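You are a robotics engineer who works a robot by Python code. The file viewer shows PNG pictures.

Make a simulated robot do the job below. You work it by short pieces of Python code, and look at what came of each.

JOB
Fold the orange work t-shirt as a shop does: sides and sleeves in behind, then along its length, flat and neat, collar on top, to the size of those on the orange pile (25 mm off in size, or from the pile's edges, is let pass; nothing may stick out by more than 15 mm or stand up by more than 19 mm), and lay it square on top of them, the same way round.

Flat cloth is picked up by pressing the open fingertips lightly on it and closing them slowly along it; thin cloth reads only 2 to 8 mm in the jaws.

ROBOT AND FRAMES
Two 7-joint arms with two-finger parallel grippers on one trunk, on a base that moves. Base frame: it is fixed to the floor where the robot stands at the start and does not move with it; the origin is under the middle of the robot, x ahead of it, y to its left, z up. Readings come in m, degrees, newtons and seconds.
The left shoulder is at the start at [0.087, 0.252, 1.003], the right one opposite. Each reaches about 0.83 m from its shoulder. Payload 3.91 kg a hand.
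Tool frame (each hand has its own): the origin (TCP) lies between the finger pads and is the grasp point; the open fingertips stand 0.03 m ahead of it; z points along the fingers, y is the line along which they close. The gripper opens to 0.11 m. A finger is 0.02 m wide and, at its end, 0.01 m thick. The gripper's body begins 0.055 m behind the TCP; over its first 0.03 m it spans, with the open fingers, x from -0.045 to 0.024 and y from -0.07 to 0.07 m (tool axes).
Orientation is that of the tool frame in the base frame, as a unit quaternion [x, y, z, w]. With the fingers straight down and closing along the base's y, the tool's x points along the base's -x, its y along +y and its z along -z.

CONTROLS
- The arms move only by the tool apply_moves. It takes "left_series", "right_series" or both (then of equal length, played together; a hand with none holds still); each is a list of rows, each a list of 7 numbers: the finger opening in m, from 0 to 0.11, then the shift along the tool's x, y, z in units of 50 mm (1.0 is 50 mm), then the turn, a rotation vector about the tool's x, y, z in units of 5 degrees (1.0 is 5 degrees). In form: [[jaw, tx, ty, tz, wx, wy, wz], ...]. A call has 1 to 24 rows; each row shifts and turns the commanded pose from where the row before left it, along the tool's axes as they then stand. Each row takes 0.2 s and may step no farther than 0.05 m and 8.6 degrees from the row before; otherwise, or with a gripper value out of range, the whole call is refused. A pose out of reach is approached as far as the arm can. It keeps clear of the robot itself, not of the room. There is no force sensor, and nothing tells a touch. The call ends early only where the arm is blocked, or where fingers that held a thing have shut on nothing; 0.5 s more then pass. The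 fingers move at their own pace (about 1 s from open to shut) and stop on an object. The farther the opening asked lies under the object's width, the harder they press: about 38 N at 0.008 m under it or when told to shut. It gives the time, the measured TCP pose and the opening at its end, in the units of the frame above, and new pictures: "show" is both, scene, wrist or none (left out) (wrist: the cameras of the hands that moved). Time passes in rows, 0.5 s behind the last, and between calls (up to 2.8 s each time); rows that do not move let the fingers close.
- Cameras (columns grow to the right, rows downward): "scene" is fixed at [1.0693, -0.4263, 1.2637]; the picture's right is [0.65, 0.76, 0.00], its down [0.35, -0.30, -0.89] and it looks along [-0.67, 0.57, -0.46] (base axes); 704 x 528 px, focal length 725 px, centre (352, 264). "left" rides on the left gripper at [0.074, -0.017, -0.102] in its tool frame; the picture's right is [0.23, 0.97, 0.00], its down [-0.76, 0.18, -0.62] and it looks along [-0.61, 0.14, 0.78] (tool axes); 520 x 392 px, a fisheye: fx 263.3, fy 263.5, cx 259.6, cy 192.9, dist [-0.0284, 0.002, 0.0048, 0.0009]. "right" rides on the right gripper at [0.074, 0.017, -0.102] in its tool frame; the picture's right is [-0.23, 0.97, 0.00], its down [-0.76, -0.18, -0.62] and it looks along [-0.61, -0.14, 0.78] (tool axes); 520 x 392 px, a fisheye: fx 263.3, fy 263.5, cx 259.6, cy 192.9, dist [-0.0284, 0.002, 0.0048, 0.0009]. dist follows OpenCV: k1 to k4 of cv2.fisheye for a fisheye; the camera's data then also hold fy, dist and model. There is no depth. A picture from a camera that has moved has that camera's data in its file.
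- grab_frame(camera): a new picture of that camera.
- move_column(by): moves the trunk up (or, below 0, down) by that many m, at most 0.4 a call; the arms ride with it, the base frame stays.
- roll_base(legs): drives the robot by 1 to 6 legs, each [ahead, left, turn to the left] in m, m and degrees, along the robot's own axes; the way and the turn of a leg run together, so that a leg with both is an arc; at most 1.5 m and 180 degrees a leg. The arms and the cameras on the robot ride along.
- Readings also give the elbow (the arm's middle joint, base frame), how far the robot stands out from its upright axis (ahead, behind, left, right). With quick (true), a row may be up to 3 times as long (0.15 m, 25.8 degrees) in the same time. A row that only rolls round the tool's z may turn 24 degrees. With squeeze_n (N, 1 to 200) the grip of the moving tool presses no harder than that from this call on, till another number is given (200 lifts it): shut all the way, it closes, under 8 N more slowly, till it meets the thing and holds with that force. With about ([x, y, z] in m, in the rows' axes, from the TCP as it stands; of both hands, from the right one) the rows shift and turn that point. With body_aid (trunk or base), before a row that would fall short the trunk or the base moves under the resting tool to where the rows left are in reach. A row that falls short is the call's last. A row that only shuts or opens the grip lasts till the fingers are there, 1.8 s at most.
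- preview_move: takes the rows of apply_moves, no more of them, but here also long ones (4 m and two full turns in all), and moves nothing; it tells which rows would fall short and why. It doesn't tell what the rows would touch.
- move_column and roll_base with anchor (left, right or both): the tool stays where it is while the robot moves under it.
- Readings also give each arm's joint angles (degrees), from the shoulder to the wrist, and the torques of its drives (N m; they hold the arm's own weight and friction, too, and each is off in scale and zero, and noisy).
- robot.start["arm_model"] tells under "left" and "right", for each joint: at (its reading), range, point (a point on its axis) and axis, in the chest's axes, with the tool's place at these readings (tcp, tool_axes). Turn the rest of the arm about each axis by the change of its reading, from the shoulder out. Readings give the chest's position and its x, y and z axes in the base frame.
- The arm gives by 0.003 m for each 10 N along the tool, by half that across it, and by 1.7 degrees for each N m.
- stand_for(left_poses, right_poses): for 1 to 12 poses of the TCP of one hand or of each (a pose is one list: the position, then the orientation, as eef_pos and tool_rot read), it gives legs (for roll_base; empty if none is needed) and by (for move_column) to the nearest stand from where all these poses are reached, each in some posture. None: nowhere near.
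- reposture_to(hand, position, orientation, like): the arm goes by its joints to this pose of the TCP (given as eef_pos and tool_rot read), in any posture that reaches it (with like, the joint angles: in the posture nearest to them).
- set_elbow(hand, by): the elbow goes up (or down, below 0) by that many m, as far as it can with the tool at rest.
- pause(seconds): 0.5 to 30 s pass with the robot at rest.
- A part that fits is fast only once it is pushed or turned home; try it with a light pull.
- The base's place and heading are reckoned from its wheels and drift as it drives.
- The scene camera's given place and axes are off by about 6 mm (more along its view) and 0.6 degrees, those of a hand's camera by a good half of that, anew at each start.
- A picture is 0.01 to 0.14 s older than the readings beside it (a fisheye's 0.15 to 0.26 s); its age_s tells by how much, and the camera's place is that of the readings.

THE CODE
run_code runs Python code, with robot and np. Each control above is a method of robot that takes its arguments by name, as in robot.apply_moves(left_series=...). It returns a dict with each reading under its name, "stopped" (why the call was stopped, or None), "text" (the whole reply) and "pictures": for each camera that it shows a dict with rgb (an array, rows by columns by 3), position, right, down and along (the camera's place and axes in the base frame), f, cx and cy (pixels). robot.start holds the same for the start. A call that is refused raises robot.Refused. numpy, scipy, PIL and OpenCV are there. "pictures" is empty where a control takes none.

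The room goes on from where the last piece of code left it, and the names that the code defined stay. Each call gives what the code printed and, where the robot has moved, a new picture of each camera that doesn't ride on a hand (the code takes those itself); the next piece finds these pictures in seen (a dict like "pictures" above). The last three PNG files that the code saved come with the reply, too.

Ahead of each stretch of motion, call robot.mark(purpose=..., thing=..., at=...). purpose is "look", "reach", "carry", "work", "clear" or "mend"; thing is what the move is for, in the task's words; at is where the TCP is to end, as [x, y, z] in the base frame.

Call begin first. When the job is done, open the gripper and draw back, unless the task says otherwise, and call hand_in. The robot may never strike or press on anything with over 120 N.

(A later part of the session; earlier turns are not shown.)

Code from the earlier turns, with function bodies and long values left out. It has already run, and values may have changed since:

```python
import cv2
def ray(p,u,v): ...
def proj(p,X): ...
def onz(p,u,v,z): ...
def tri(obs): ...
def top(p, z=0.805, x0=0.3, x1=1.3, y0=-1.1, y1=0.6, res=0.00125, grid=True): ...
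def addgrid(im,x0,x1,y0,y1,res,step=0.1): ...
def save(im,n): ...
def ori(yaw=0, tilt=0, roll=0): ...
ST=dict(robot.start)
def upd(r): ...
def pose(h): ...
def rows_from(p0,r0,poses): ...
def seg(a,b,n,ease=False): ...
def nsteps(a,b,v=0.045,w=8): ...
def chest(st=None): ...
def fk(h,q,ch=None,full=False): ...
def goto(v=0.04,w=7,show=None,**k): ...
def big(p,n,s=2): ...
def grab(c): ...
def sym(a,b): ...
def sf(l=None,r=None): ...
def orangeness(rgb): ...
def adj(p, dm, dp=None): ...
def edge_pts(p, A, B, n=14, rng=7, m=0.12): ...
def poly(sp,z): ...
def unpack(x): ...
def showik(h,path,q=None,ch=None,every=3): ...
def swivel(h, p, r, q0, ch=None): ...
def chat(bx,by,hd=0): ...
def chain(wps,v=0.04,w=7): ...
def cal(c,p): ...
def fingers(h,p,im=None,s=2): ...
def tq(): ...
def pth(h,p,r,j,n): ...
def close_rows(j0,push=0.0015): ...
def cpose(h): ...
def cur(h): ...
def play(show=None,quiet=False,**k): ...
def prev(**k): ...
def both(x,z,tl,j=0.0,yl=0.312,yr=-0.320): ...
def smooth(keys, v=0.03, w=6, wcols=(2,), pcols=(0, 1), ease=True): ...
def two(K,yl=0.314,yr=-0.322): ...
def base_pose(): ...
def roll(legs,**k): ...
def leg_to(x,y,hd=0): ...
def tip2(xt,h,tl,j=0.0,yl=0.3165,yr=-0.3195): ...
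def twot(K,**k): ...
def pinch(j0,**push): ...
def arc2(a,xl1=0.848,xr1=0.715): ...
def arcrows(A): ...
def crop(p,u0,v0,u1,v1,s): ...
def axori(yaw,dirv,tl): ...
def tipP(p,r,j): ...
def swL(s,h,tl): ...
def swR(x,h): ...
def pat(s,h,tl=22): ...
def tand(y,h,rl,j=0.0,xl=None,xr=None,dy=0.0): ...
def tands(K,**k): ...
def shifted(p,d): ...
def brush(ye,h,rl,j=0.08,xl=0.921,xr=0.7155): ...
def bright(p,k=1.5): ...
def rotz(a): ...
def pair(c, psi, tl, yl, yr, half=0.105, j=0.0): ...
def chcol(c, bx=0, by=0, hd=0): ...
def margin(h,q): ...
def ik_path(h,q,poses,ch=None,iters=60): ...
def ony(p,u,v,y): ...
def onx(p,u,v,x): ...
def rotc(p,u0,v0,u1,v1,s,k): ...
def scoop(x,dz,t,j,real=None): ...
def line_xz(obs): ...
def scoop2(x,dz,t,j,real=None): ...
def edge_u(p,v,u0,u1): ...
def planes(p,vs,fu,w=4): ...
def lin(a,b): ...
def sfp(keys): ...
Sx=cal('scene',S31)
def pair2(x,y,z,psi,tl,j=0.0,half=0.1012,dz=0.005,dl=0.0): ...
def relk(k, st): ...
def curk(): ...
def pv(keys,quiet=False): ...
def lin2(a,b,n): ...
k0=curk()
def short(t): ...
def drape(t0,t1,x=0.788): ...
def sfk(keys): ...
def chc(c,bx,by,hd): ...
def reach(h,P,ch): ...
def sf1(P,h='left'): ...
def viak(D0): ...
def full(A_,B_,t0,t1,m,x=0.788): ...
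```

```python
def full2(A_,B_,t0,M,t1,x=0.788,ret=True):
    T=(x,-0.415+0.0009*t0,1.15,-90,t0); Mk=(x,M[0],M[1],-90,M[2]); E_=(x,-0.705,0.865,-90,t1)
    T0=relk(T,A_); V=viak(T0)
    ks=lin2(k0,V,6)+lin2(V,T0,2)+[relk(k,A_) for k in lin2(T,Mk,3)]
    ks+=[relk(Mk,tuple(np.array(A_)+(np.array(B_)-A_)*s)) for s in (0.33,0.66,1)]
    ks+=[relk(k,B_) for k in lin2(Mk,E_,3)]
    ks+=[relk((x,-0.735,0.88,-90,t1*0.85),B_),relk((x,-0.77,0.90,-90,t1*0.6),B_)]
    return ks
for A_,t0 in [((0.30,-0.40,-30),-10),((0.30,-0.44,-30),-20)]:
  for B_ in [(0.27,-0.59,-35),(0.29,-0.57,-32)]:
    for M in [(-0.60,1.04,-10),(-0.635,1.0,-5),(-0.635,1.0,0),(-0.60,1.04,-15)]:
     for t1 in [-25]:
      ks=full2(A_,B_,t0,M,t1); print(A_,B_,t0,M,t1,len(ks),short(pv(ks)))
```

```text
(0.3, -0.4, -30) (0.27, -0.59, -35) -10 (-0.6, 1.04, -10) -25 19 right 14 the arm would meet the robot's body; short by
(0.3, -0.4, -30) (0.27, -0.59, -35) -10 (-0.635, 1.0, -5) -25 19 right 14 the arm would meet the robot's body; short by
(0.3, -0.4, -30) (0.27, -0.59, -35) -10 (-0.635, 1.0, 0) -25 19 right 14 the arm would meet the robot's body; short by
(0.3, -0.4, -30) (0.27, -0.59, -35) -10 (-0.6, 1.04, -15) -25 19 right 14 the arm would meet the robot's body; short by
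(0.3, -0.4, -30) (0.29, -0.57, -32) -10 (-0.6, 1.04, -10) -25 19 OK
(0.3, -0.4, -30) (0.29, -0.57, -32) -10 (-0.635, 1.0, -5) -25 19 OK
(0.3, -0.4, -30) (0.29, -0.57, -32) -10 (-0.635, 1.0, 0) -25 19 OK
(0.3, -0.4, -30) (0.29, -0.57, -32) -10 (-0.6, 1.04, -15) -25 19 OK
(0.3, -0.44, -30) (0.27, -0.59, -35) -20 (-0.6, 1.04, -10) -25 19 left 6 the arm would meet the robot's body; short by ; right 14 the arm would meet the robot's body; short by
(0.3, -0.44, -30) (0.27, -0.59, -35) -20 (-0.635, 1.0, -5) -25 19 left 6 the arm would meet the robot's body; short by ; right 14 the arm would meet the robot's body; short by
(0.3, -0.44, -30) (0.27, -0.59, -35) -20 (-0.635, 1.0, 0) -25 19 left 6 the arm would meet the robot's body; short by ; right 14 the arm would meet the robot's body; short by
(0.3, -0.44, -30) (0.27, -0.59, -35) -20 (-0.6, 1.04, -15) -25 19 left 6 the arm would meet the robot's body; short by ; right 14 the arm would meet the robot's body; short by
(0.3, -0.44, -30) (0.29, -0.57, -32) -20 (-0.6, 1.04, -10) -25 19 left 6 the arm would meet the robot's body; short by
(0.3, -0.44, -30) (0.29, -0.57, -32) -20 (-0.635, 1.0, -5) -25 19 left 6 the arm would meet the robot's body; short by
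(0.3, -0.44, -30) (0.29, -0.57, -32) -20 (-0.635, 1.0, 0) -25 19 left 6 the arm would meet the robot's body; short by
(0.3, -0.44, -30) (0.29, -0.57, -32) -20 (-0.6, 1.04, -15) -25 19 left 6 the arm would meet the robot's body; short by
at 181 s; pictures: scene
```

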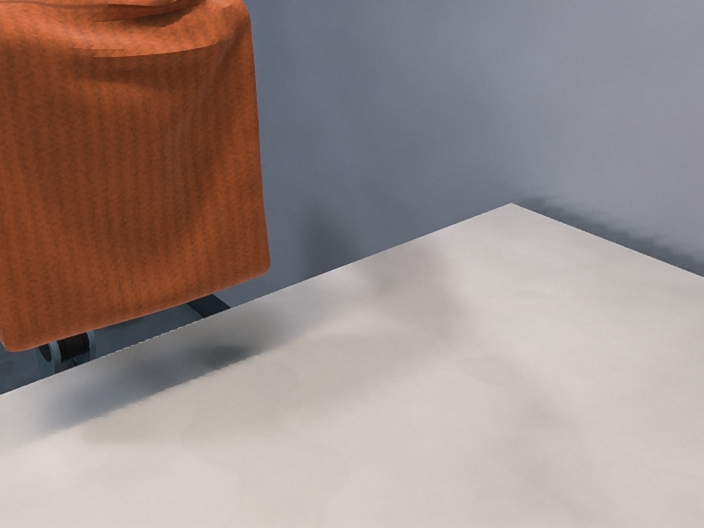

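```python
SA=(0.30,-0.40,-30); SB=(0.29,-0.57,-32)
Tk=(0.788,-0.422,1.16,-90,-8)
T0=relk(Tk,SA); V=viak(T0); print(np.round(k0,3),np.round(V,3),np.round(T0,3))
mid1=(0.30,-0.19,1.168,-30,22)
keys=[list(k0)+[0.0055],list(mid1)+[0.003],[0.20,-0.17,1.163,-52,0,0.001],list(T0)+[0.0]]
Kp=smooth(keys,v=0.028,w=4.2,wcols=(3,4),pcols=(0,1,2)); print(len(Kp))
PP=[pair2(*k[:5],dl=k[5]) for k in Kp]
print(Kp.round(3)[::3])
r=prev(left=[p[0] for p in PP][:24],right=[p[1] for p in PP][:24])
ql=showik('left',[p[0] for p in PP],every=6); qr=showik('right',[p[1] for p in PP],every=6)
```

```text
[ 0.44  -0.186  1.168  0.073 51.79 ] [  0.203  -0.204   1.16  -60.3    -8.   ] [ 1.43e-01  3.90e-02  1.16e+00 -6.03e+01 -8.00e+00]
30
[[ 4.3100e-01 -1.8700e-01  1.1680e+00 -1.7740e+00  4.9970e+01  5.0000e-03]
 [ 4.0100e-01 -1.8800e-01  1.1680e+00 -8.1200e+00  4.3706e+01  5.0000e-03]
 [ 3.6700e-01 -1.9000e-01  1.1680e+00 -1.5459e+01  3.6443e+01  4.0000e-03]
 [ 3.3000e-01 -1.9000e-01  1.1680e+00 -2.3515e+01  2.8450e+01  4.0000e-03]
 [ 2.9100e-01 -1.9000e-01  1.1680e+00 -3.2012e+01  1.9993e+01  3.0000e-03]
 [ 2.5300e-01 -1.8600e-01  1.1660e+00 -4.0658e+01  1.1322e+01  2.0000e-03]
 [ 2.1500e-01 -1.7600e-01  1.1640e+00 -4.9218e+01  2.7470e+00  1.0000e-03]
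 [ 1.7500e-01 -1.2800e-01  1.1620e+00 -5.6178e+01 -4.0790e+00  1.0000e-03]
 [ 1.5700e-01 -5.9000e-02  1.1610e+00 -5.8897e+01 -6.7190e+00  0.0000e+00]
 [ 1.4700e-01  3.0000e-03  1.1600e+00 -6.0053e+01 -7.8020e+00  0.0000e+00]]
every row is in reach
left 0 [ 0.416 -0.085  1.192] [ 99.  12. -52.  73.  32. -84. -49.] elbow [0.08  0.114 1.17 ] err 0.0
left 6 [ 0.381 -0.088  1.197] [102.  13. -48.  71.  48. -93. -63.] elbow [0.08  0.119 1.185] err 0.0
left 12 [ 0.338 -0.1    1.201] [ 106.   10.  -48.   64.   61. -106.  -78.] elbow [0.083 0.1   1.212] err 0.0
left 18 [ 0.291 -0.11   1.199] [ 117.    9.  -68.   58.   84. -112.  -90.] elbow [0.079 0.09  1.265] err 0.0
left 24 [ 0.246 -0.01   1.196] [ 125.   26.  -85.   75.  101. -112.  -98.] elbow [0.05  0.183 1.298] err 0.0
left 29 [0.233 0.085 1.195] [ 128.   38.  -90.   81.  101. -112. -107.] elbow [0.014 0.249 1.3  ] err 0.0
right 0 [ 0.399 -0.287  1.182] [ 98.  13. -54.  78.  30. -88. -43.] elbow [ 0.077 -0.491  1.161] err 0.0
right 6 [ 0.319 -0.281  1.187] [ 101.   11.  -54.   85.   37. -112.  -27.] elbow [ 0.08  -0.479  1.177] err 0.0
right 12 [ 0.226 -0.269  1.191] [ 120.   17.  -76.   90.   80. -112.   11.] elbow [ 0.069 -0.51   1.274] err 0.0002
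right 18 [ 0.136 -0.24   1.189] [ 119.   18.  -73.   98.  101. -111.   42.] elbow [ 0.068 -0.517  1.274] err 0.0002
right 24 [ 0.072 -0.114  1.186] [ 119.    3.  -72.   94.  105. -102.   64.] elbow [ 0.077 -0.426  1.276] err 0.0
right 29 [ 0.057 -0.015  1.185] [122. -13. -73.  77. 103. -99.  64.] elbow [ 0.058 -0.334  1.285] err 0.0
at 181 s; pictures: scene
```

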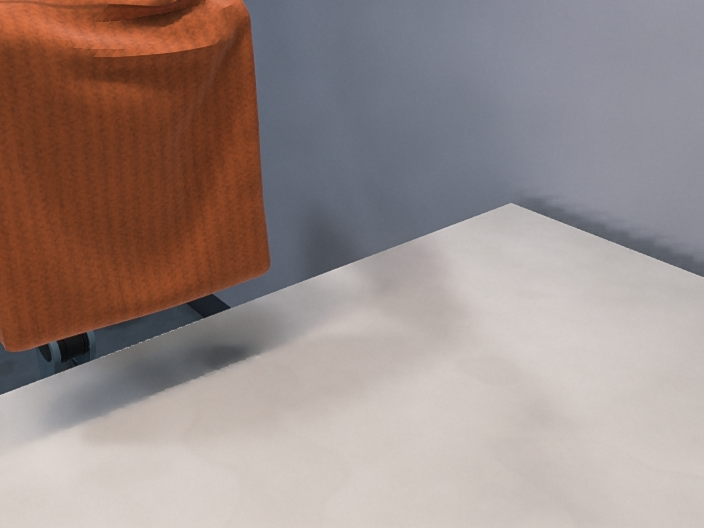

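```python
def carry_keys(A_,t0,z=1.16):
    T0=relk((0.788,-0.415+0.0009*t0,z,-90,t0),A_)
    return [list(k0)+[0.0055],[0.31,-0.185,1.168,-28,38,0.003],[0.20,-0.13,1.163,-52,t0+16,0.001],list(T0)+[0.0]]
def testall(A_,B_,t0,M,t1,dx=0,dy=0):
    K=smooth(carry_keys(A_,t0),v=0.06,w=10,wcols=(3,4),pcols=(0,1,2),ease=False)
    ks=[tuple(k[:5]) for k in K]
    x=0.788+dx
    T=(x,-0.415+0.0009*t0+dy,1.15,-90,t0); Mk=(x,M[0]+dy,M[1],-90,M[2]); E_=(x,-0.705+dy,0.865,-90,t1)
    ks+=[relk(k,A_) for k in [T]+lin2(T,Mk,2)]
    ks+=[relk(Mk,tuple(np.array(A_)+(np.array(B_)-A_)*s)) for s in (0.5,1)]
    ks+=[relk(k,B_) for k in lin2(Mk,E_,2)]
    ks+=[relk((x,-0.735+dy,0.88,-90,t1*0.85),B_),relk((x,-0.77+dy,0.90,-90,t1*0.6),B_)]
    return len(K),short(pv(ks))
for A_,t0 in [((0.30,-0.37,-30),0),((0.30,-0.39,-30),-5),((0.32,-0.41,-24),0)]:
    for d in [(0,0),(0.02,0),(-0.02,0),(0,0.025),(0,-0.025)]:
        print(A_,t0,d,testall(A_,SB,t0,(-0.60,1.04,-8),-25,*d))
```

```text
(0.3, -0.37, -30) 0 (0, 0) (10, 'OK')
(0.3, -0.37, -30) 0 (0.02, 0) (10, "right 11 the arm would meet the robot's body; short by")
(0.3, -0.37, -30) 0 (-0.02, 0) (10, 'OK')
(0.3, -0.37, -30) 0 (0, 0.025) (10, "right 11 the arm would meet the robot's body; short by")
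(0.3, -0.37, -30) 0 (0, -0.025) (10, 'left 13 the arm is stretched; short by 0.005 m and 0.')
(0.3, -0.39, -30) -5 (0, 0) (10, 'OK')
(0.3, -0.39, -30) -5 (0.02, 0) (10, "right 11 the arm would meet the robot's body; short by")
(0.3, -0.39, -30) -5 (-0.02, 0) (10, 'OK')
(0.3, -0.39, -30) -5 (0, 0.025) (10, "right 11 the arm would meet the robot's body; short by")
(0.3, -0.39, -30) -5 (0, -0.025) (10, 'OK')
(0.32, -0.41, -24) 0 (0, 0) (9, 'OK')
(0.32, -0.41, -24) 0 (0.02, 0) (9, 'OK')
(0.32, -0.41, -24) 0 (-0.02, 0) (9, 'OK')
(0.32, -0.41, -24) 0 (0, 0.025) (9, "right 10 the arm would meet the robot's body; short by")
(0.32, -0.41, -24) 0 (0, -0.025) (9, 'OK')
at 181 s; pictures: scene
```

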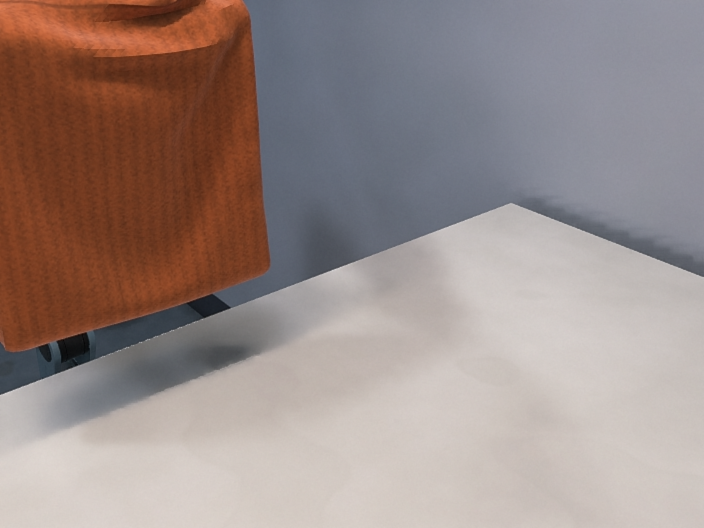

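```python
SA=(0.31,-0.385,-25)
print(testall(SA,SB,0,(-0.585,1.05,-5),-25,0,0),testall(SA,SB,0,(-0.585,1.05,-5),-25,0,0.02))
ck=carry_keys(SA,0,1.165)
Kp=smooth(ck,v=0.029,w=4.6,wcols=(3,4),pcols=(0,1,2)); print(len(Kp),np.round(ck[-1],3))
PP=[pair2(*k[:5],dl=k[5]) for k in Kp]
r=prev(left=[p[0] for p in PP][:24],right=[p[1] for p in PP][:24])
if 'every row' in r['text'] and len(PP)<=24:
    robot.mark(purpose='carry',thing='folded orange work t-shirt',at=[0.788,-0.415,1.195])
    play(left=[p[0] for p in PP],right=[p[1] for p in PP])
    L32=grab('left');R32=grab('right')
    save(np.hstack([L32['rgb'],R32['rgb']]),'w.png'); print(ST['stands out'],ST['trunk travel left (down, up)'])
```

```text
(9, "right 14 the arm would meet the robot's body; short by") (9, "right 14 the arm would meet the robot's body; short by")
22 [ 1.550e-01 -1.200e-02  1.165e+00 -6.530e+01  0.000e+00  0.000e+00]
every row is in reach
left at [0.2453 0.0314 1.2034] err mm [-1.6  0.7  3.4] rot err 0.3 open 0.0072 q [128.9, 34.2, -88.6, 79.4, 104.4, -105.5, -107.7] elbow [0.0251, 0.228, 1.305]
right at [ 0.0621 -0.0541  1.1899] err mm [-1.  -0.2 -0.1] rot err 0.3 open 0.0072 q [135.2, -8.4, -86.5, 81.3, 115.5, -93.4, 66.4] elbow [0.041, -0.3599, 1.3499]
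t 186.0 chest [-0.2682, -0.1857, 1.2109] []
[0.62, 0.28, 0.48, 0.31] [-0.461, 0.053]
at 187 s; pictures: scene, w.png
```

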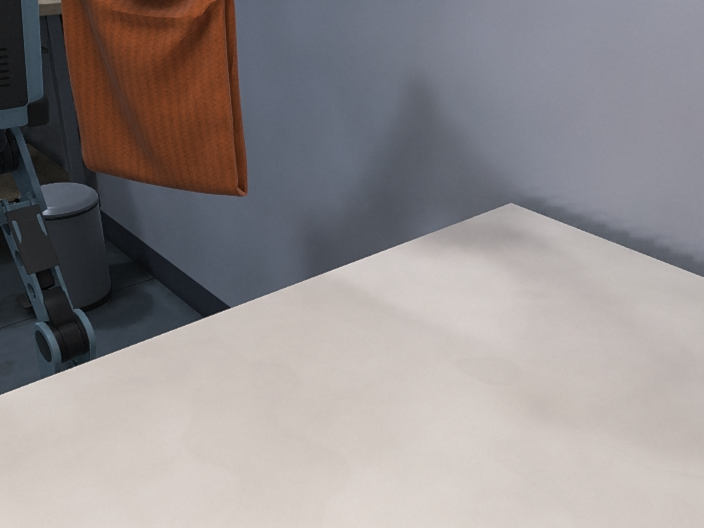

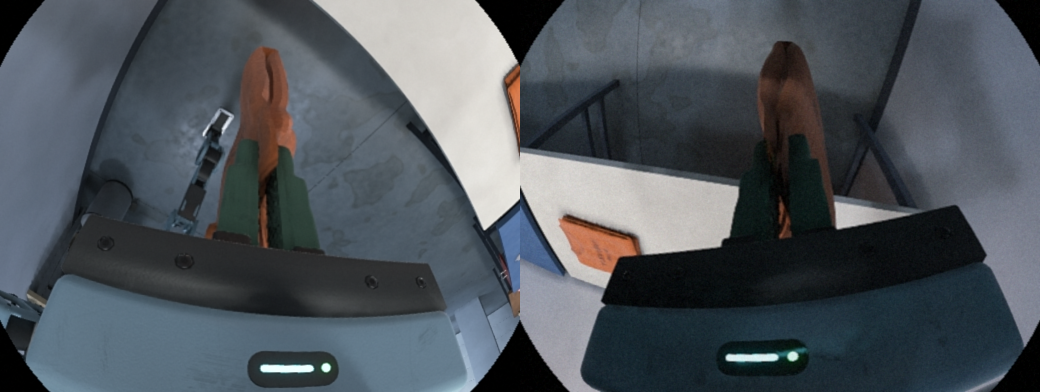

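```python
lg=leg_to(*SA); print(lg)
r=roll([lg]); print(r['text'])
robot.pause(seconds=1.0)
L33=grab('left');R33=grab('right');S33=grab('scene')
save(np.hstack([cv2.resize(L33['rgb'],None,fx=1.5,fy=1.5,interpolation=cv2.INTER_CUBIC),cv2.resize(R33['rgb'],None,fx=1.5,fy=1.5,interpolation=cv2.INTER_CUBIC)]),'w.png'); print(np.round(curk(),3))
```

```text
[0.631285550707201, -0.06421038442733304, -24.7]
roll None [0.2931, -0.3855, -25.5] [0.8689, -0.4189, 1.2027] [0.6669, -0.4175, 1.1902] 0.0072 0.0072 t 190.9 out [0.62, 0.28, 0.48, 0.31]
t: 190.9
left_eef_pos: [0.8689, -0.4189, 1.2027]
left_tool_rot: [1.0, -0.008, -0.001, -0.002]
left_opening: 0.0072
left_joint angles: [128.9, 34.3, -88.5, 79.5, 104.3, -105.5, -107.9]
left_joint torques: [17.99, -2.36, 7.85, -2.59, -0.03, -0.04, -0.21]
left_elbow: [0.755, -0.1461, 1.305]
right_eef_pos: [0.6669, -0.4175, 1.1902]
right_tool_rot: [0.005, 1.0, -0.002, 0.001]
right_opening: 0.0072
right_joint angles: [135.1, -8.4, -86.4, 81.3, 115.5, -93.4, 66.2]
right_joint torques: [14.52, 4.5, 7.04, -2.06, 0.09, 0.03, 0.21]
right_elbow: [0.5149, -0.684, 1.3499]
trunk travel left (down, up): [-0.46, 0.054]
robot x, y, heading: [0.2931, -0.3855, -25.5]
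stands out: [0.62, 0.28, 0.48, 0.31]
chest position: [0.3118, -0.3942, 1.2109]
chest axes: [[0.8532, -0.4084, -0.3244], [0.4318, 0.902, 0.0], [0.2926, -0.1401, 0.9459]]
[  0.768  -0.418   1.166 -90.916  -0.228]
at 193 s; pictures: scene, w.png
```

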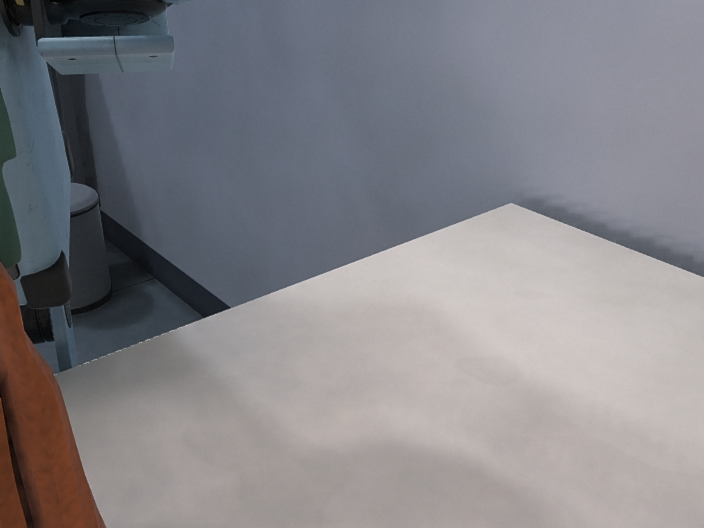

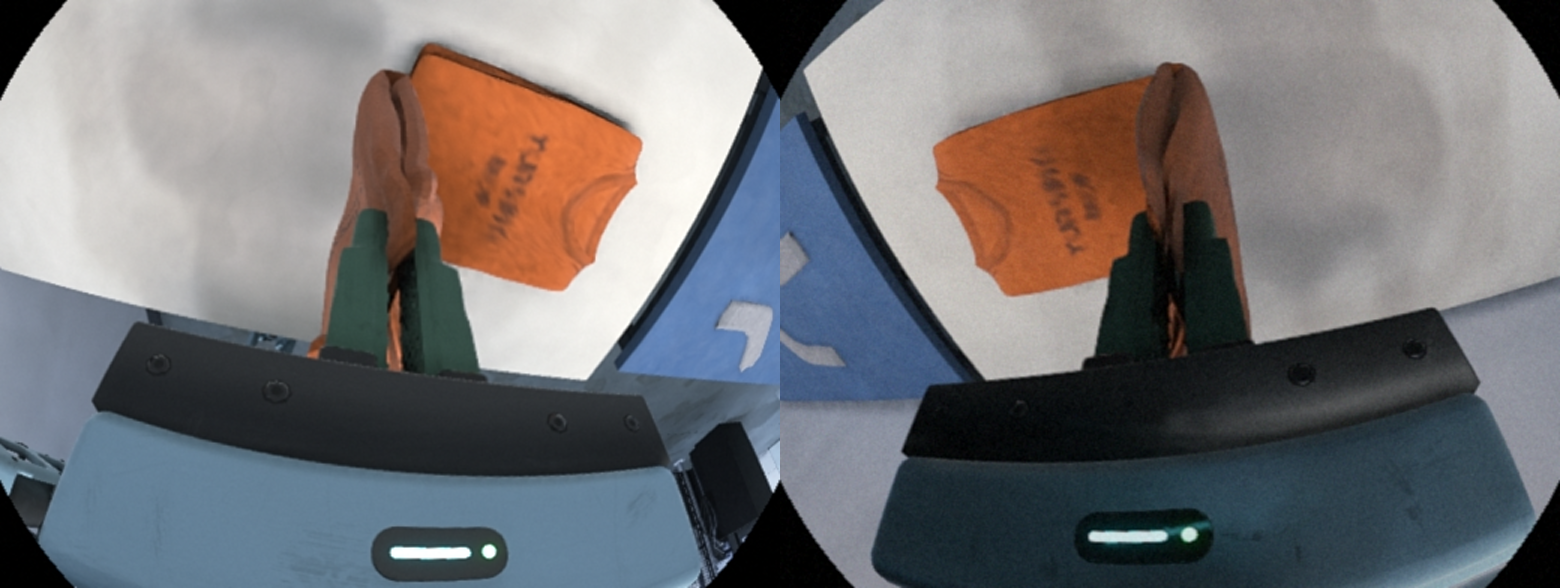

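```python
Lx=cal('left',L33);Rx=cal('right',R33)
save(np.hstack([top(Lx,0.833,0.58,1.02,-0.85,-0.3,0.0008),top(Rx,0.833,0.58,1.02,-0.85,-0.3,0.0008)]),'a.png')
f=1.5
def uvL(u,v): return (Lx,(u+0.5)/f-0.5,(v+0.5)/f-0.5)
def uvR(u,v): return (Rx,(u-780+0.5)/f-0.5,(v+0.5)/f-0.5)
for nm,a,b in [('far shoulder',(641,141),(1010,295)),('far neck',(637,181),(976,265)),('near neck',(595,263),(936,188)),('near shoulder',(564,290),(934,148))]:
    print(nm,tri([uvL(*a),uvR(*b)]))
print('far fold corner top',onz(*uvL(423,55),0.836),'low',onz(*uvL(428,44),0.82))
print('near edge',onz(*uvR(1150,78),0.836),onz(*uvR(1050,103),0.836))
for z in (0.875,0.885): print('packet corners',onz(*uvL(391,70),z),onz(*uvR(1172,64),z))
```

```text
far shoulder (array([ 0.9117, -0.758 ,  0.8314]), array([0.0085, 0.0085]))
far neck (array([ 0.8505, -0.801 ,  0.8111]), array([0.0064, 0.0064]))
near neck (array([ 0.6999, -0.7908,  0.8207]), array([0.0073, 0.0073]))
near shoulder (array([ 0.6416, -0.7552,  0.8285]), array([0.0069, 0.0069]))
far fold corner top [ 0.9203123  -0.44854271  0.836     ] low [ 0.93439852 -0.45253363  0.82      ]
near edge [ 0.65235579 -0.43908952  0.836     ] [ 0.64615294 -0.56046884  0.836     ]
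packet corners [ 0.89841506 -0.41638359  0.875     ] [ 0.63802728 -0.41022951  0.875     ]
packet corners [ 0.89945965 -0.41606969  0.885     ] [ 0.6369821  -0.41003046  0.885     ]
at 193 s; pictures: a.png
```

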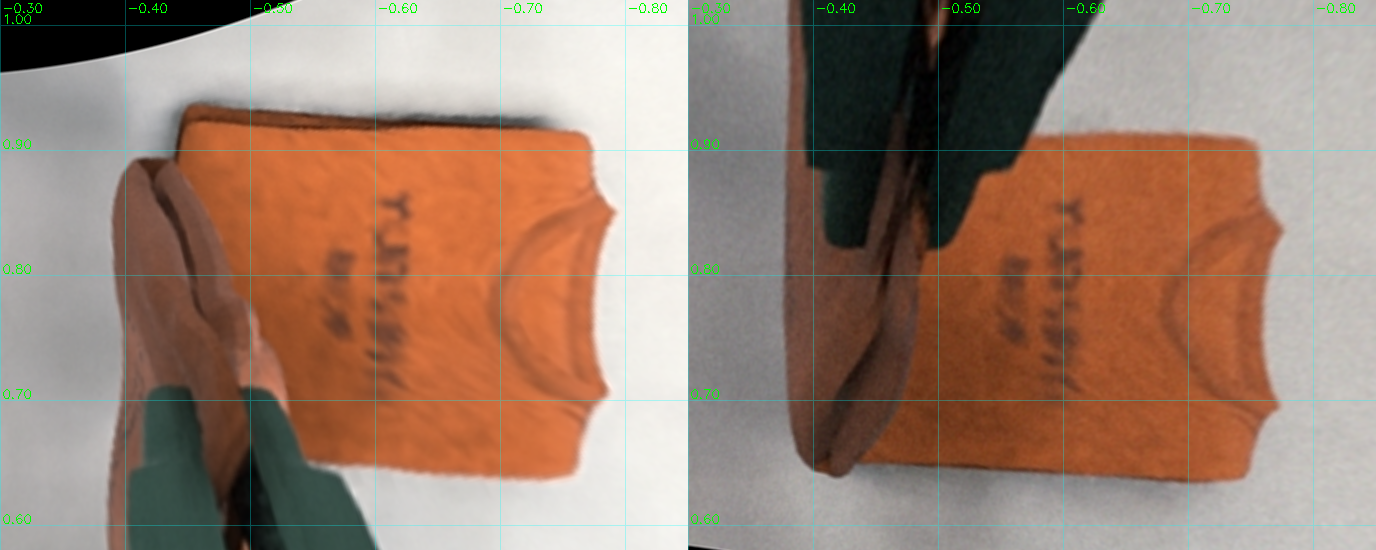

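```python
L2x=cal('left',L32);R2x=cal('right',R32)
print(tri([(Sx,243,196),(L2x,267,48)]),tri([(Sx,90,169),(R2x,783-520,42)]))
print('table corner check',onz(Lx,(586+0.5)/1.5-0.5,(380+.5)/1.5-.5,0.8015))
save(np.hstack([top(Lx,0.8015,0.3,1.25,-1.1,0.0,0.0015),top(Rx,0.8015,0.3,1.25,-1.1,0.0,0.0015)]),'a.png')
```

```text
(array([0.2799, 0.0441, 0.886 ]), array([0.0072, 0.0072])) (array([ 0.0319, -0.0597,  0.8746]), array([0.0011, 0.0011]))
table corner check [ 0.39690645 -0.98094476  0.8015    ]
at 193 s; pictures: a.png
```

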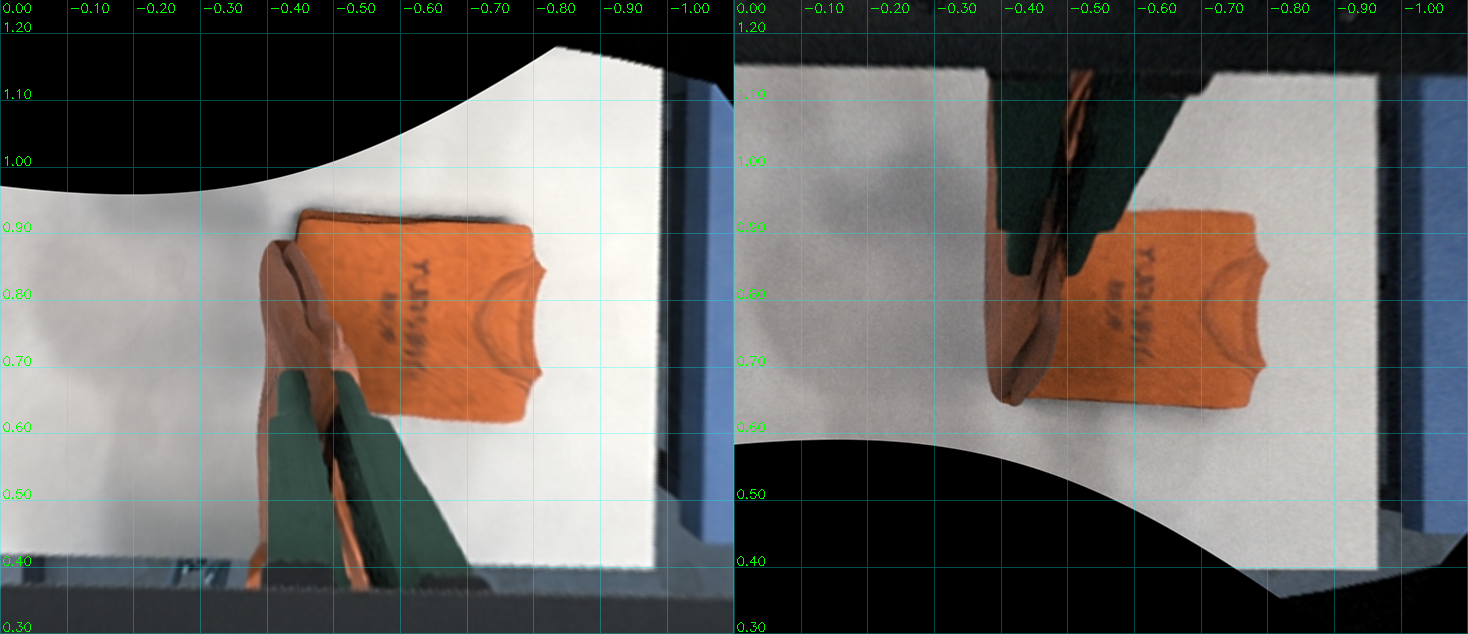

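```python
k1=curk(); print(np.round(k1,4))
xc=lambda y:0.786+(y+0.44)*0.034
ZB=0.853; Y0=-0.432
dk=[list(k1),[xc(-0.425),-0.423,1.138,-91.8,0],[xc(-0.445),-0.447,ZB+0.268,-92,0],[xc(-0.50),Y0-0.07,ZB+0.238,-92,-1],[xc(-0.55),Y0-0.12,ZB+0.195,-92,-3],[xc(-0.61),Y0-0.178,ZB+0.137,-92,-8]]
Kp=smooth(dk,v=0.016,w=3,wcols=(3,4),pcols=(0,1,2)); print(len(Kp))
PP=[pair2(*k[:5]) for k in Kp]
r=prev(left=[p[0] for p in PP][:24],right=[p[1] for p in PP][:24])
A_=tuple(base_pose())
for B_ in [(0.285,-0.575,-32),(0.29,-0.56,-32),(0.29,-0.575,-30),(0.275,-0.59,-33)]:
  for t1 in [-25,-32]:
    Mk=tuple(dk[-1]); E_=(xc(-0.72),-0.72,0.865,-92,t1)
    ks=[tuple(k) for k in dk[1:]]+[relk(Mk,tuple(np.array(A_)+(np.array(B_)-A_)*s)) for s in (0.25,0.5,0.75,1)]+[relk(k,B_) for k in lin2(Mk,E_,3)]+[relk((0.775,-0.75,0.88,-92,t1*0.85),B_),relk((0.775,-0.79,0.90,-92,t1*0.6),B_)]
    print(B_,t1,short(pv(ks)))
```

```text
[  0.7679  -0.4182   1.1665 -90.9165  -0.2283]
20
every row is in reach
(0.285, -0.575, -32) -25 left 5 the arm is stretched; short by 0.003 m and 0.
(0.285, -0.575, -32) -32 left 5 the arm is stretched; short by 0.003 m and 0.
(0.29, -0.56, -32) -25 left 5 the arm is stretched; short by 0.003 m and 0.
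(0.29, -0.56, -32) -32 left 5 the arm is stretched; short by 0.003 m and 0.
(0.29, -0.575, -30) -25 left 5 the arm is stretched; short by 0.003 m and 0.
(0.29, -0.575, -30) -32 left 5 the arm is stretched; short by 0.003 m and 0.
(0.275, -0.59, -33) -25 left 5 the arm is stretched; short by 0.003 m and 0.
(0.275, -0.59, -33) -32 left 5 the arm is stretched; short by 0.003 m and 0.
at 193 s; pictures: scene
```

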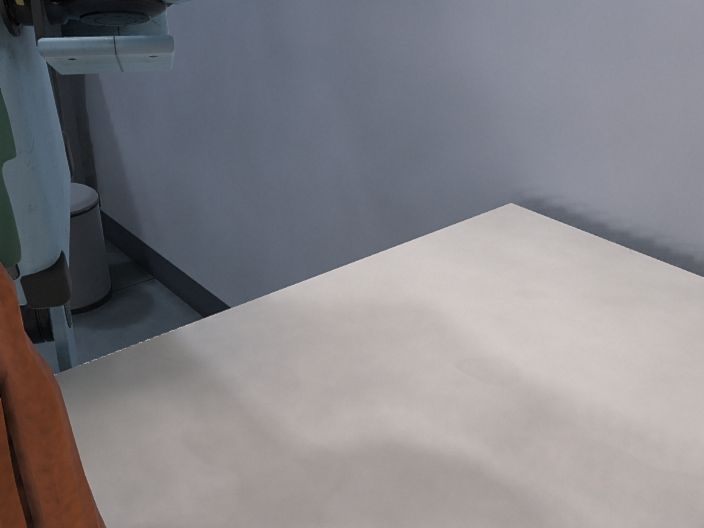

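```python
for Mk in [(xc(-0.59),Y0-0.16,ZB+0.156,-92,-6),(xc(-0.60),Y0-0.17,ZB+0.145,-92,-3)]:
 for B_ in [(0.285,-0.575,-32),(0.29,-0.55,-32),(0.295,-0.565,-30)]:
  for t1 in [-25]:
    E_=(xc(-0.72),-0.72,0.865,-92,t1)
    ks=[tuple(k) for k in dk[1:-1]]+[Mk]+[relk(Mk,tuple(np.array(A_)+(np.array(B_)-A_)*s)) for s in (0.25,0.5,0.75,1)]+[relk(k,B_) for k in lin2(Mk,E_,3)]+[relk((0.775,-0.75,0.88,-92,t1*0.85),B_),relk((0.775,-0.79,0.90,-92,t1*0.6),B_)]
    print(np.round(Mk,3),B_,t1,short(pv(ks)))
```

```text
[  0.781  -0.592   1.009 -92.     -6.   ] (0.285, -0.575, -32) -25 OK
[  0.781  -0.592   1.009 -92.     -6.   ] (0.29, -0.55, -32) -25 left 14 the arm is stretched; short by 0.033 m and 5.
[  0.781  -0.592   1.009 -92.     -6.   ] (0.295, -0.565, -30) -25 left 14 the arm is stretched; short by 0.01 m and 1.0
[  0.781  -0.602   0.998 -92.     -3.   ] (0.285, -0.575, -32) -25 OK
[  0.781  -0.602   0.998 -92.     -3.   ] (0.29, -0.55, -32) -25 left 14 the arm is stretched; short by 0.033 m and 5.
[  0.781  -0.602   0.998 -92.     -3.   ] (0.295, -0.565, -30) -25 left 14 the arm is stretched; short by 0.01 m and 1.0
at 193 s; pictures: scene
```

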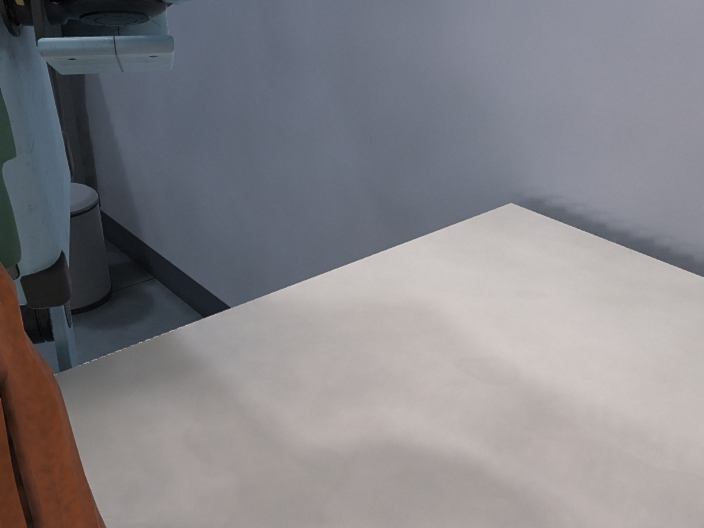

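```python
dk[-1]=[xc(-0.59),Y0-0.16,ZB+0.156,-92,-6]
Kp=smooth(dk,v=0.0145,w=3,wcols=(3,4),pcols=(0,1,2)); print(len(Kp))
PP=[pair2(*k[:5]) for k in Kp]
r=prev(left=[p[0] for p in PP][:24],right=[p[1] for p in PP][:24])
if 'every row' in r['text']:
    robot.mark(purpose='carry',thing='folded orange work t-shirt onto the orange pile',at=[0.781,-0.595,1.04])
    play(left=[p[0] for p in PP],right=[p[1] for p in PP])
    L34=grab('left');R34=grab('right')
    def w2(a,b,n='w.png',f=1.5): save(np.hstack([cv2.resize(a['rgb'],None,fx=f,fy=f,interpolation=cv2.INTER_CUBIC),cv2.resize(b['rgb'],None,fx=f,fy=f,interpolation=cv2.INTER_CUBIC)]),n)
    w2(L34,R34)
    Lx=cal('left',L34);Rx=cal('right',R34)
    save(np.hstack([top(Lx,0.845,0.58,1.02,-0.85,-0.3,0.0008),top(Rx,0.836,0.58,1.02,-0.85,-0.3,0.0008)]),'a.png')
```

```text
20
every row is in reach
left at [ 0.8816 -0.5998  1.0445] err mm [-0.3 -1.1  0.7] rot err 0.3 open 0.0072 q [113.3, -2.7, -94.7, 35.1, 93.4, -95.9, -119.1] elbow [0.7149, -0.3589, 1.2261]
right at [ 0.6792 -0.5918  1.0341] err mm [-0.5 -0.2  0.3] rot err 0.2 open 0.0072 q [118.5, 19.0, -98.3, 99.4, 101.7, -78.7, 55.1] elbow [0.474, -0.8402, 1.2531]
t 197.2 chest [0.3115, -0.3944, 1.2105] []
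at 199 s; pictures: scene, w.png, a.png
```

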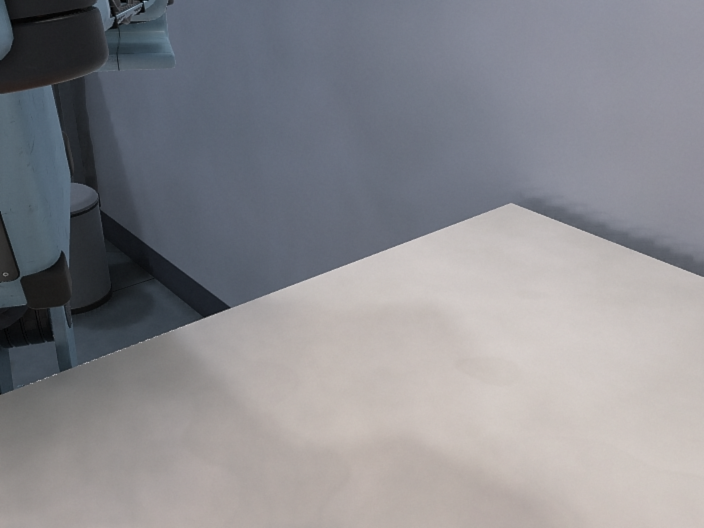

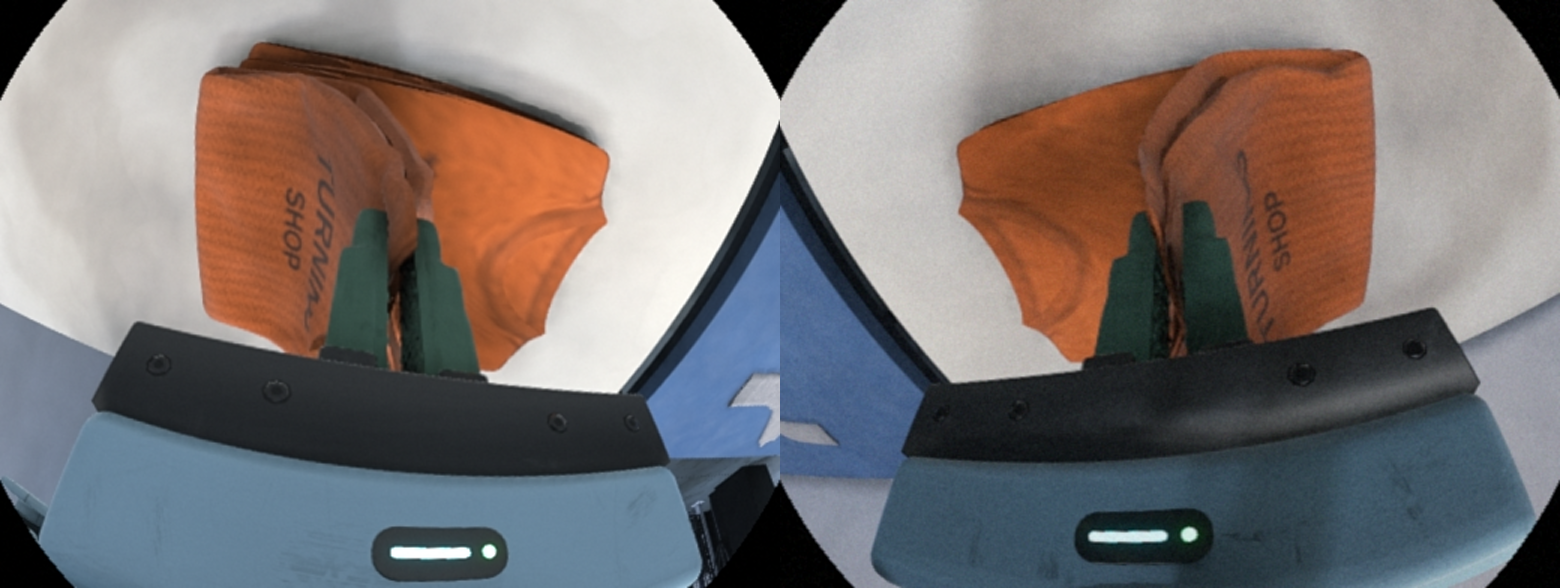

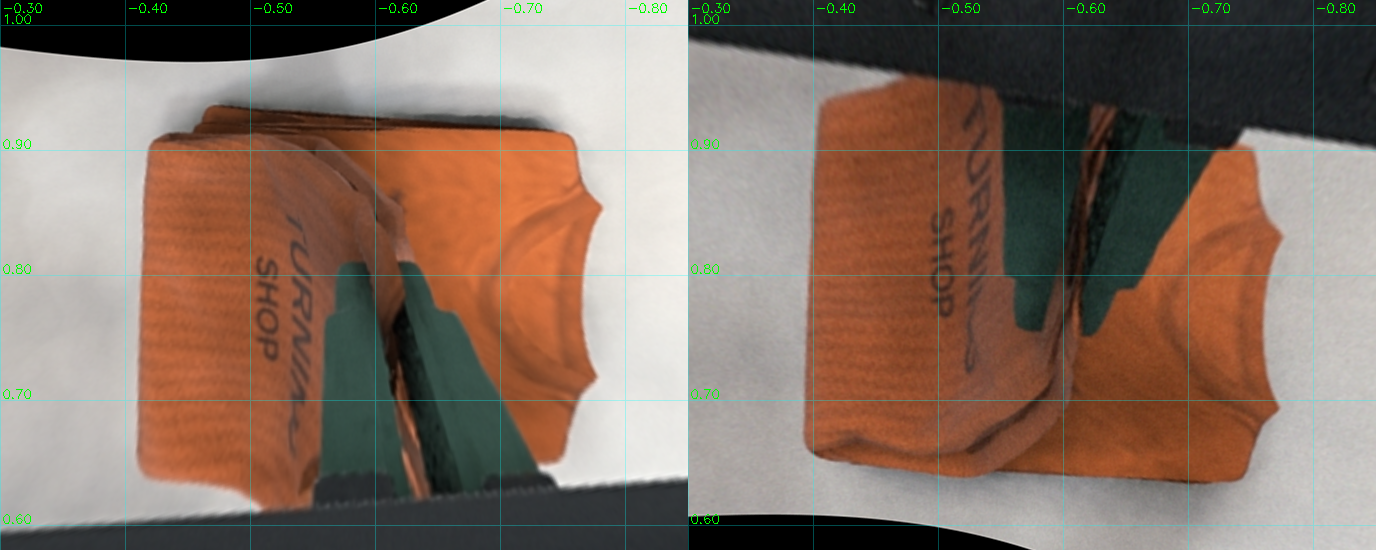

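```python
SB=(0.287,-0.578,-32)
lg=leg_to(*SB); print(lg)
r=roll([lg],anchor='both'); print(r['text'])
L35=grab('left');R35=grab('right')
w2(L35,R35)
Lx=cal('left',L35);Rx=cal('right',R35)
save(np.hstack([top(Lx,0.845,0.58,1.02,-0.85,-0.3,0.0008),top(Rx,0.836,0.58,1.02,-0.85,-0.3,0.0008)]),'a.png'); print(np.round(curk(),4))
```

```text
[0.08705843437781165, -0.17157668548985391, -6.5]
roll None [0.2866, -0.5542, -31.4] [0.8807, -0.6029, 1.0445] [0.6786, -0.5952, 1.0337] 0.0072 0.0072 t 205.6 out [0.62, 0.28, 0.52, 0.32]
t: 205.6
left_eef_pos: [0.8807, -0.6029, 1.0445]
left_tool_rot: [0.998, -0.021, 0.002, -0.052]
left_opening: 0.0072
left_joint angles: [116.2, 41.4, -95.9, 87.9, 93.9, -94.7, -105.0]
left_joint torques: [17.45, -0.79, 8.35, -1.2, -0.18, -0.09, -0.03]
left_elbow: [0.784, -0.329, 1.235]
right_eef_pos: [0.6786, -0.5952, 1.0337]
right_tool_rot: [0.018, 0.998, 0.052, -0.001]
right_opening: 0.0072
right_joint angles: [117.8, -11.4, -95.6, 83.3, 102.3, -78.4, 64.1]
right_joint torques: [15.22, 1.66, 7.87, -0.15, 0.14, 0.25, 0.23]
right_elbow: [0.511, -0.8721, 1.251]
trunk travel left (down, up): [-0.46, 0.054]
robot x, y, heading: [0.2866, -0.5542, -31.4]
stands out: [0.62, 0.28, 0.52, 0.32]
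chest position: [0.3054, -0.564, 1.2108]
chest axes: [[0.808, -0.4922, -0.3239], [0.5203, 0.854, 0.0002], [0.2765, -0.1687, 0.9461]]
cut short: leg 1
[  0.7797  -0.5959   1.0093 -92.4163  -5.9675]
at 206 s; pictures: scene, w.png, a.png
```

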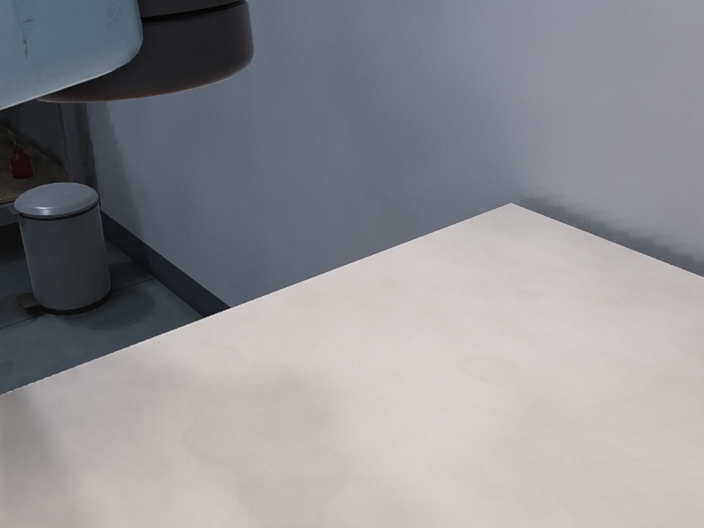

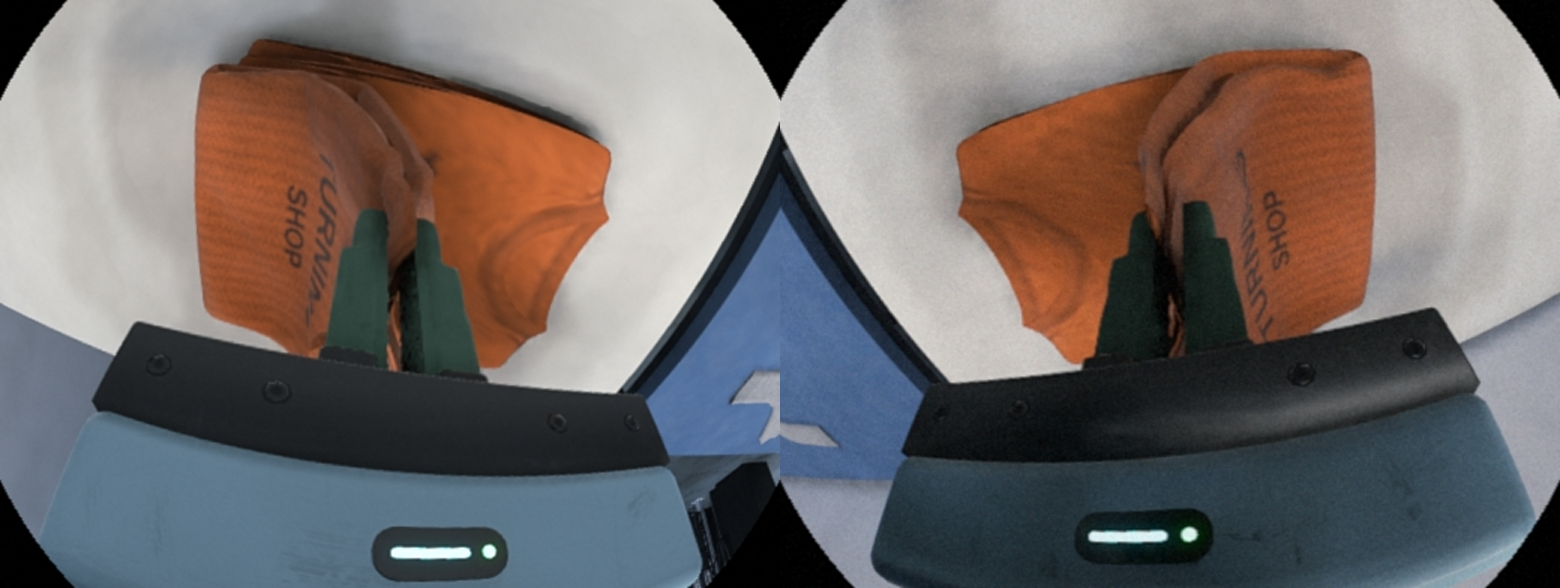

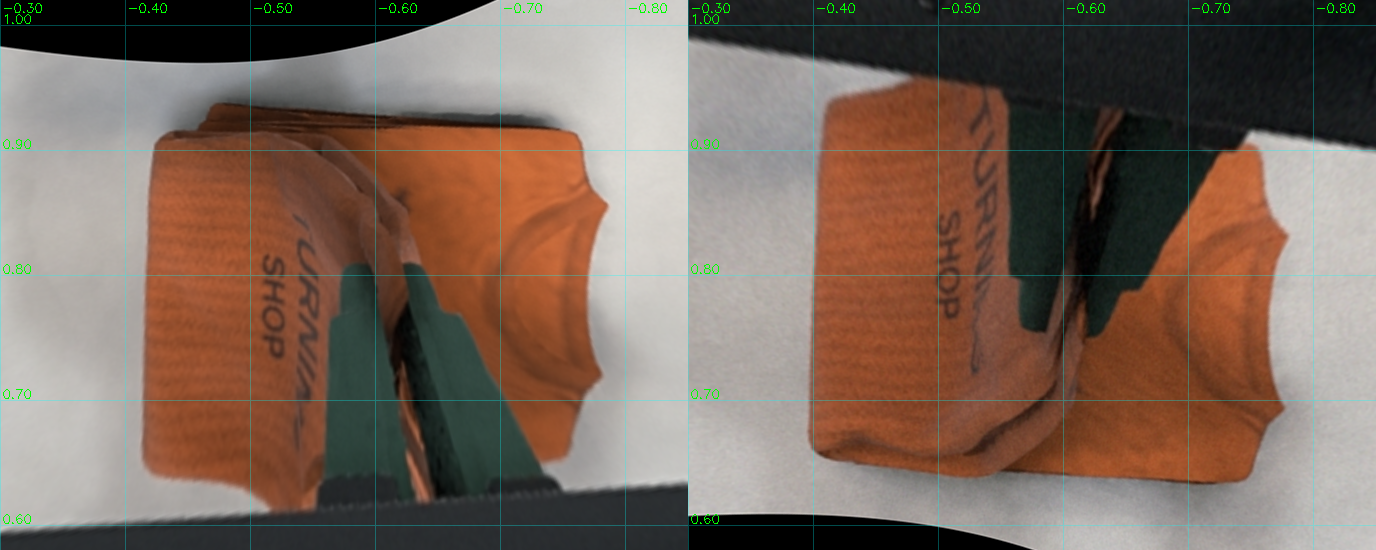

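```python
k2=curk()
for t1 in [-25,-30,-35,-40]:
    ks=[(xc(-0.645),-0.647,0.957,-92,t1*0.45),(xc(-0.69),-0.685,0.91,-92,t1*0.75),(xc(-0.72),-0.715,0.864,-92,t1),(xc(-0.72),-0.725,0.864,-92,t1),(0.775,-0.755,0.868,-92,t1*0.75),(0.775,-0.80,0.885,-92,t1*0.3)]
    print(t1,short(pv(ks)),'|',sfk(ks[2:]))
```

```text
-25 OK | ([0.351, -0.593, -31.4], 0.0)
-30 left 3 the arm is stretched; short by 0.005 m and 1. | ([0.248, -0.618, -46.4], -0.1)
-35 left 3 the arm is stretched; short by 0.019 m and 3. | ([0.248, -0.618, -46.4], -0.1)
-40 left 3 the arm is stretched; short by 0.033 m and 5. | ([0.248, -0.618, -46.4], -0.1)
at 206 s; pictures: scene
```

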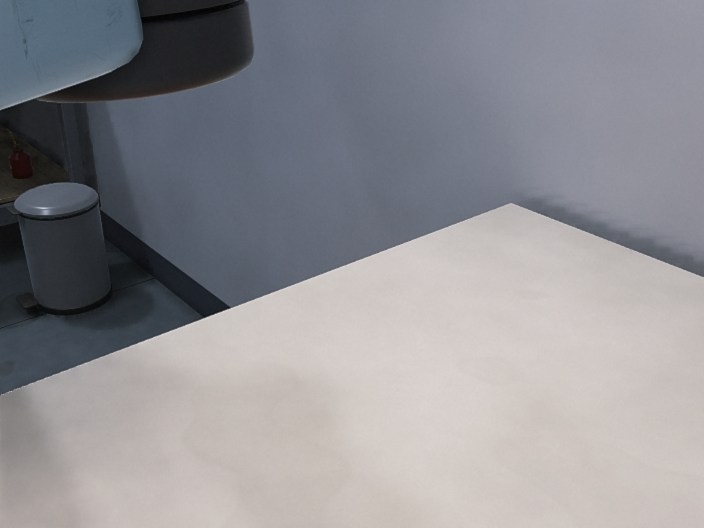

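```python
dk=[list(k2),[0.779,-0.647,0.957,-92,-12],[0.7775,-0.686,0.908,-92,-19],[0.7765,-0.712,0.867,-92,-24]]
Kp=smooth(dk,v=0.0145,w=3,wcols=(3,4),pcols=(0,1,2)); print(len(Kp))
PP=[pair2(*k[:5]) for k in Kp]
r=prev(left=[p[0] for p in PP][:24],right=[p[1] for p in PP][:24])
if 'every row' in r['text']:
    robot.mark(purpose='carry',thing='folded orange work t-shirt onto the orange pile',at=[0.7765,-0.724,0.894])
    play(left=[p[0] for p in PP],right=[p[1] for p in PP])
    L36=grab('left');R36=grab('right')
    w2(L36,R36)
    Lx=cal('left',L36);Rx=cal('right',R36)
    save(np.hstack([top(Lx,0.86,0.58,1.02,-0.85,-0.3,0.0008),top(Rx,0.851,0.58,1.02,-0.85,-0.3,0.0008)]),'a.png'); print(np.round(curk(),4))
```

```text
15
every row is in reach
left at [ 0.8777 -0.7275  0.8996] err mm [0.5 0.2 0.2] rot err 0.2 open 0.0072 q [100.2, 1.4, -103.1, 34.7, 85.6, -96.8, -116.3] elbow [0.7219, -0.548, 1.1479]
right at [ 0.6746 -0.7204  0.8889] err mm [-0.3  0.3 -0.5] rot err 0.2 open 0.0072 q [97.9, 12.4, -100.4, 88.1, 97.4, -59.9, 41.9] elbow [0.4449, -0.994, 1.1361]
t 209.4 chest [0.3052, -0.5637, 1.2112] []
[  0.7766  -0.7118   0.8668 -91.9538 -23.8983]
at 210 s; pictures: scene, w.png, a.png
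```

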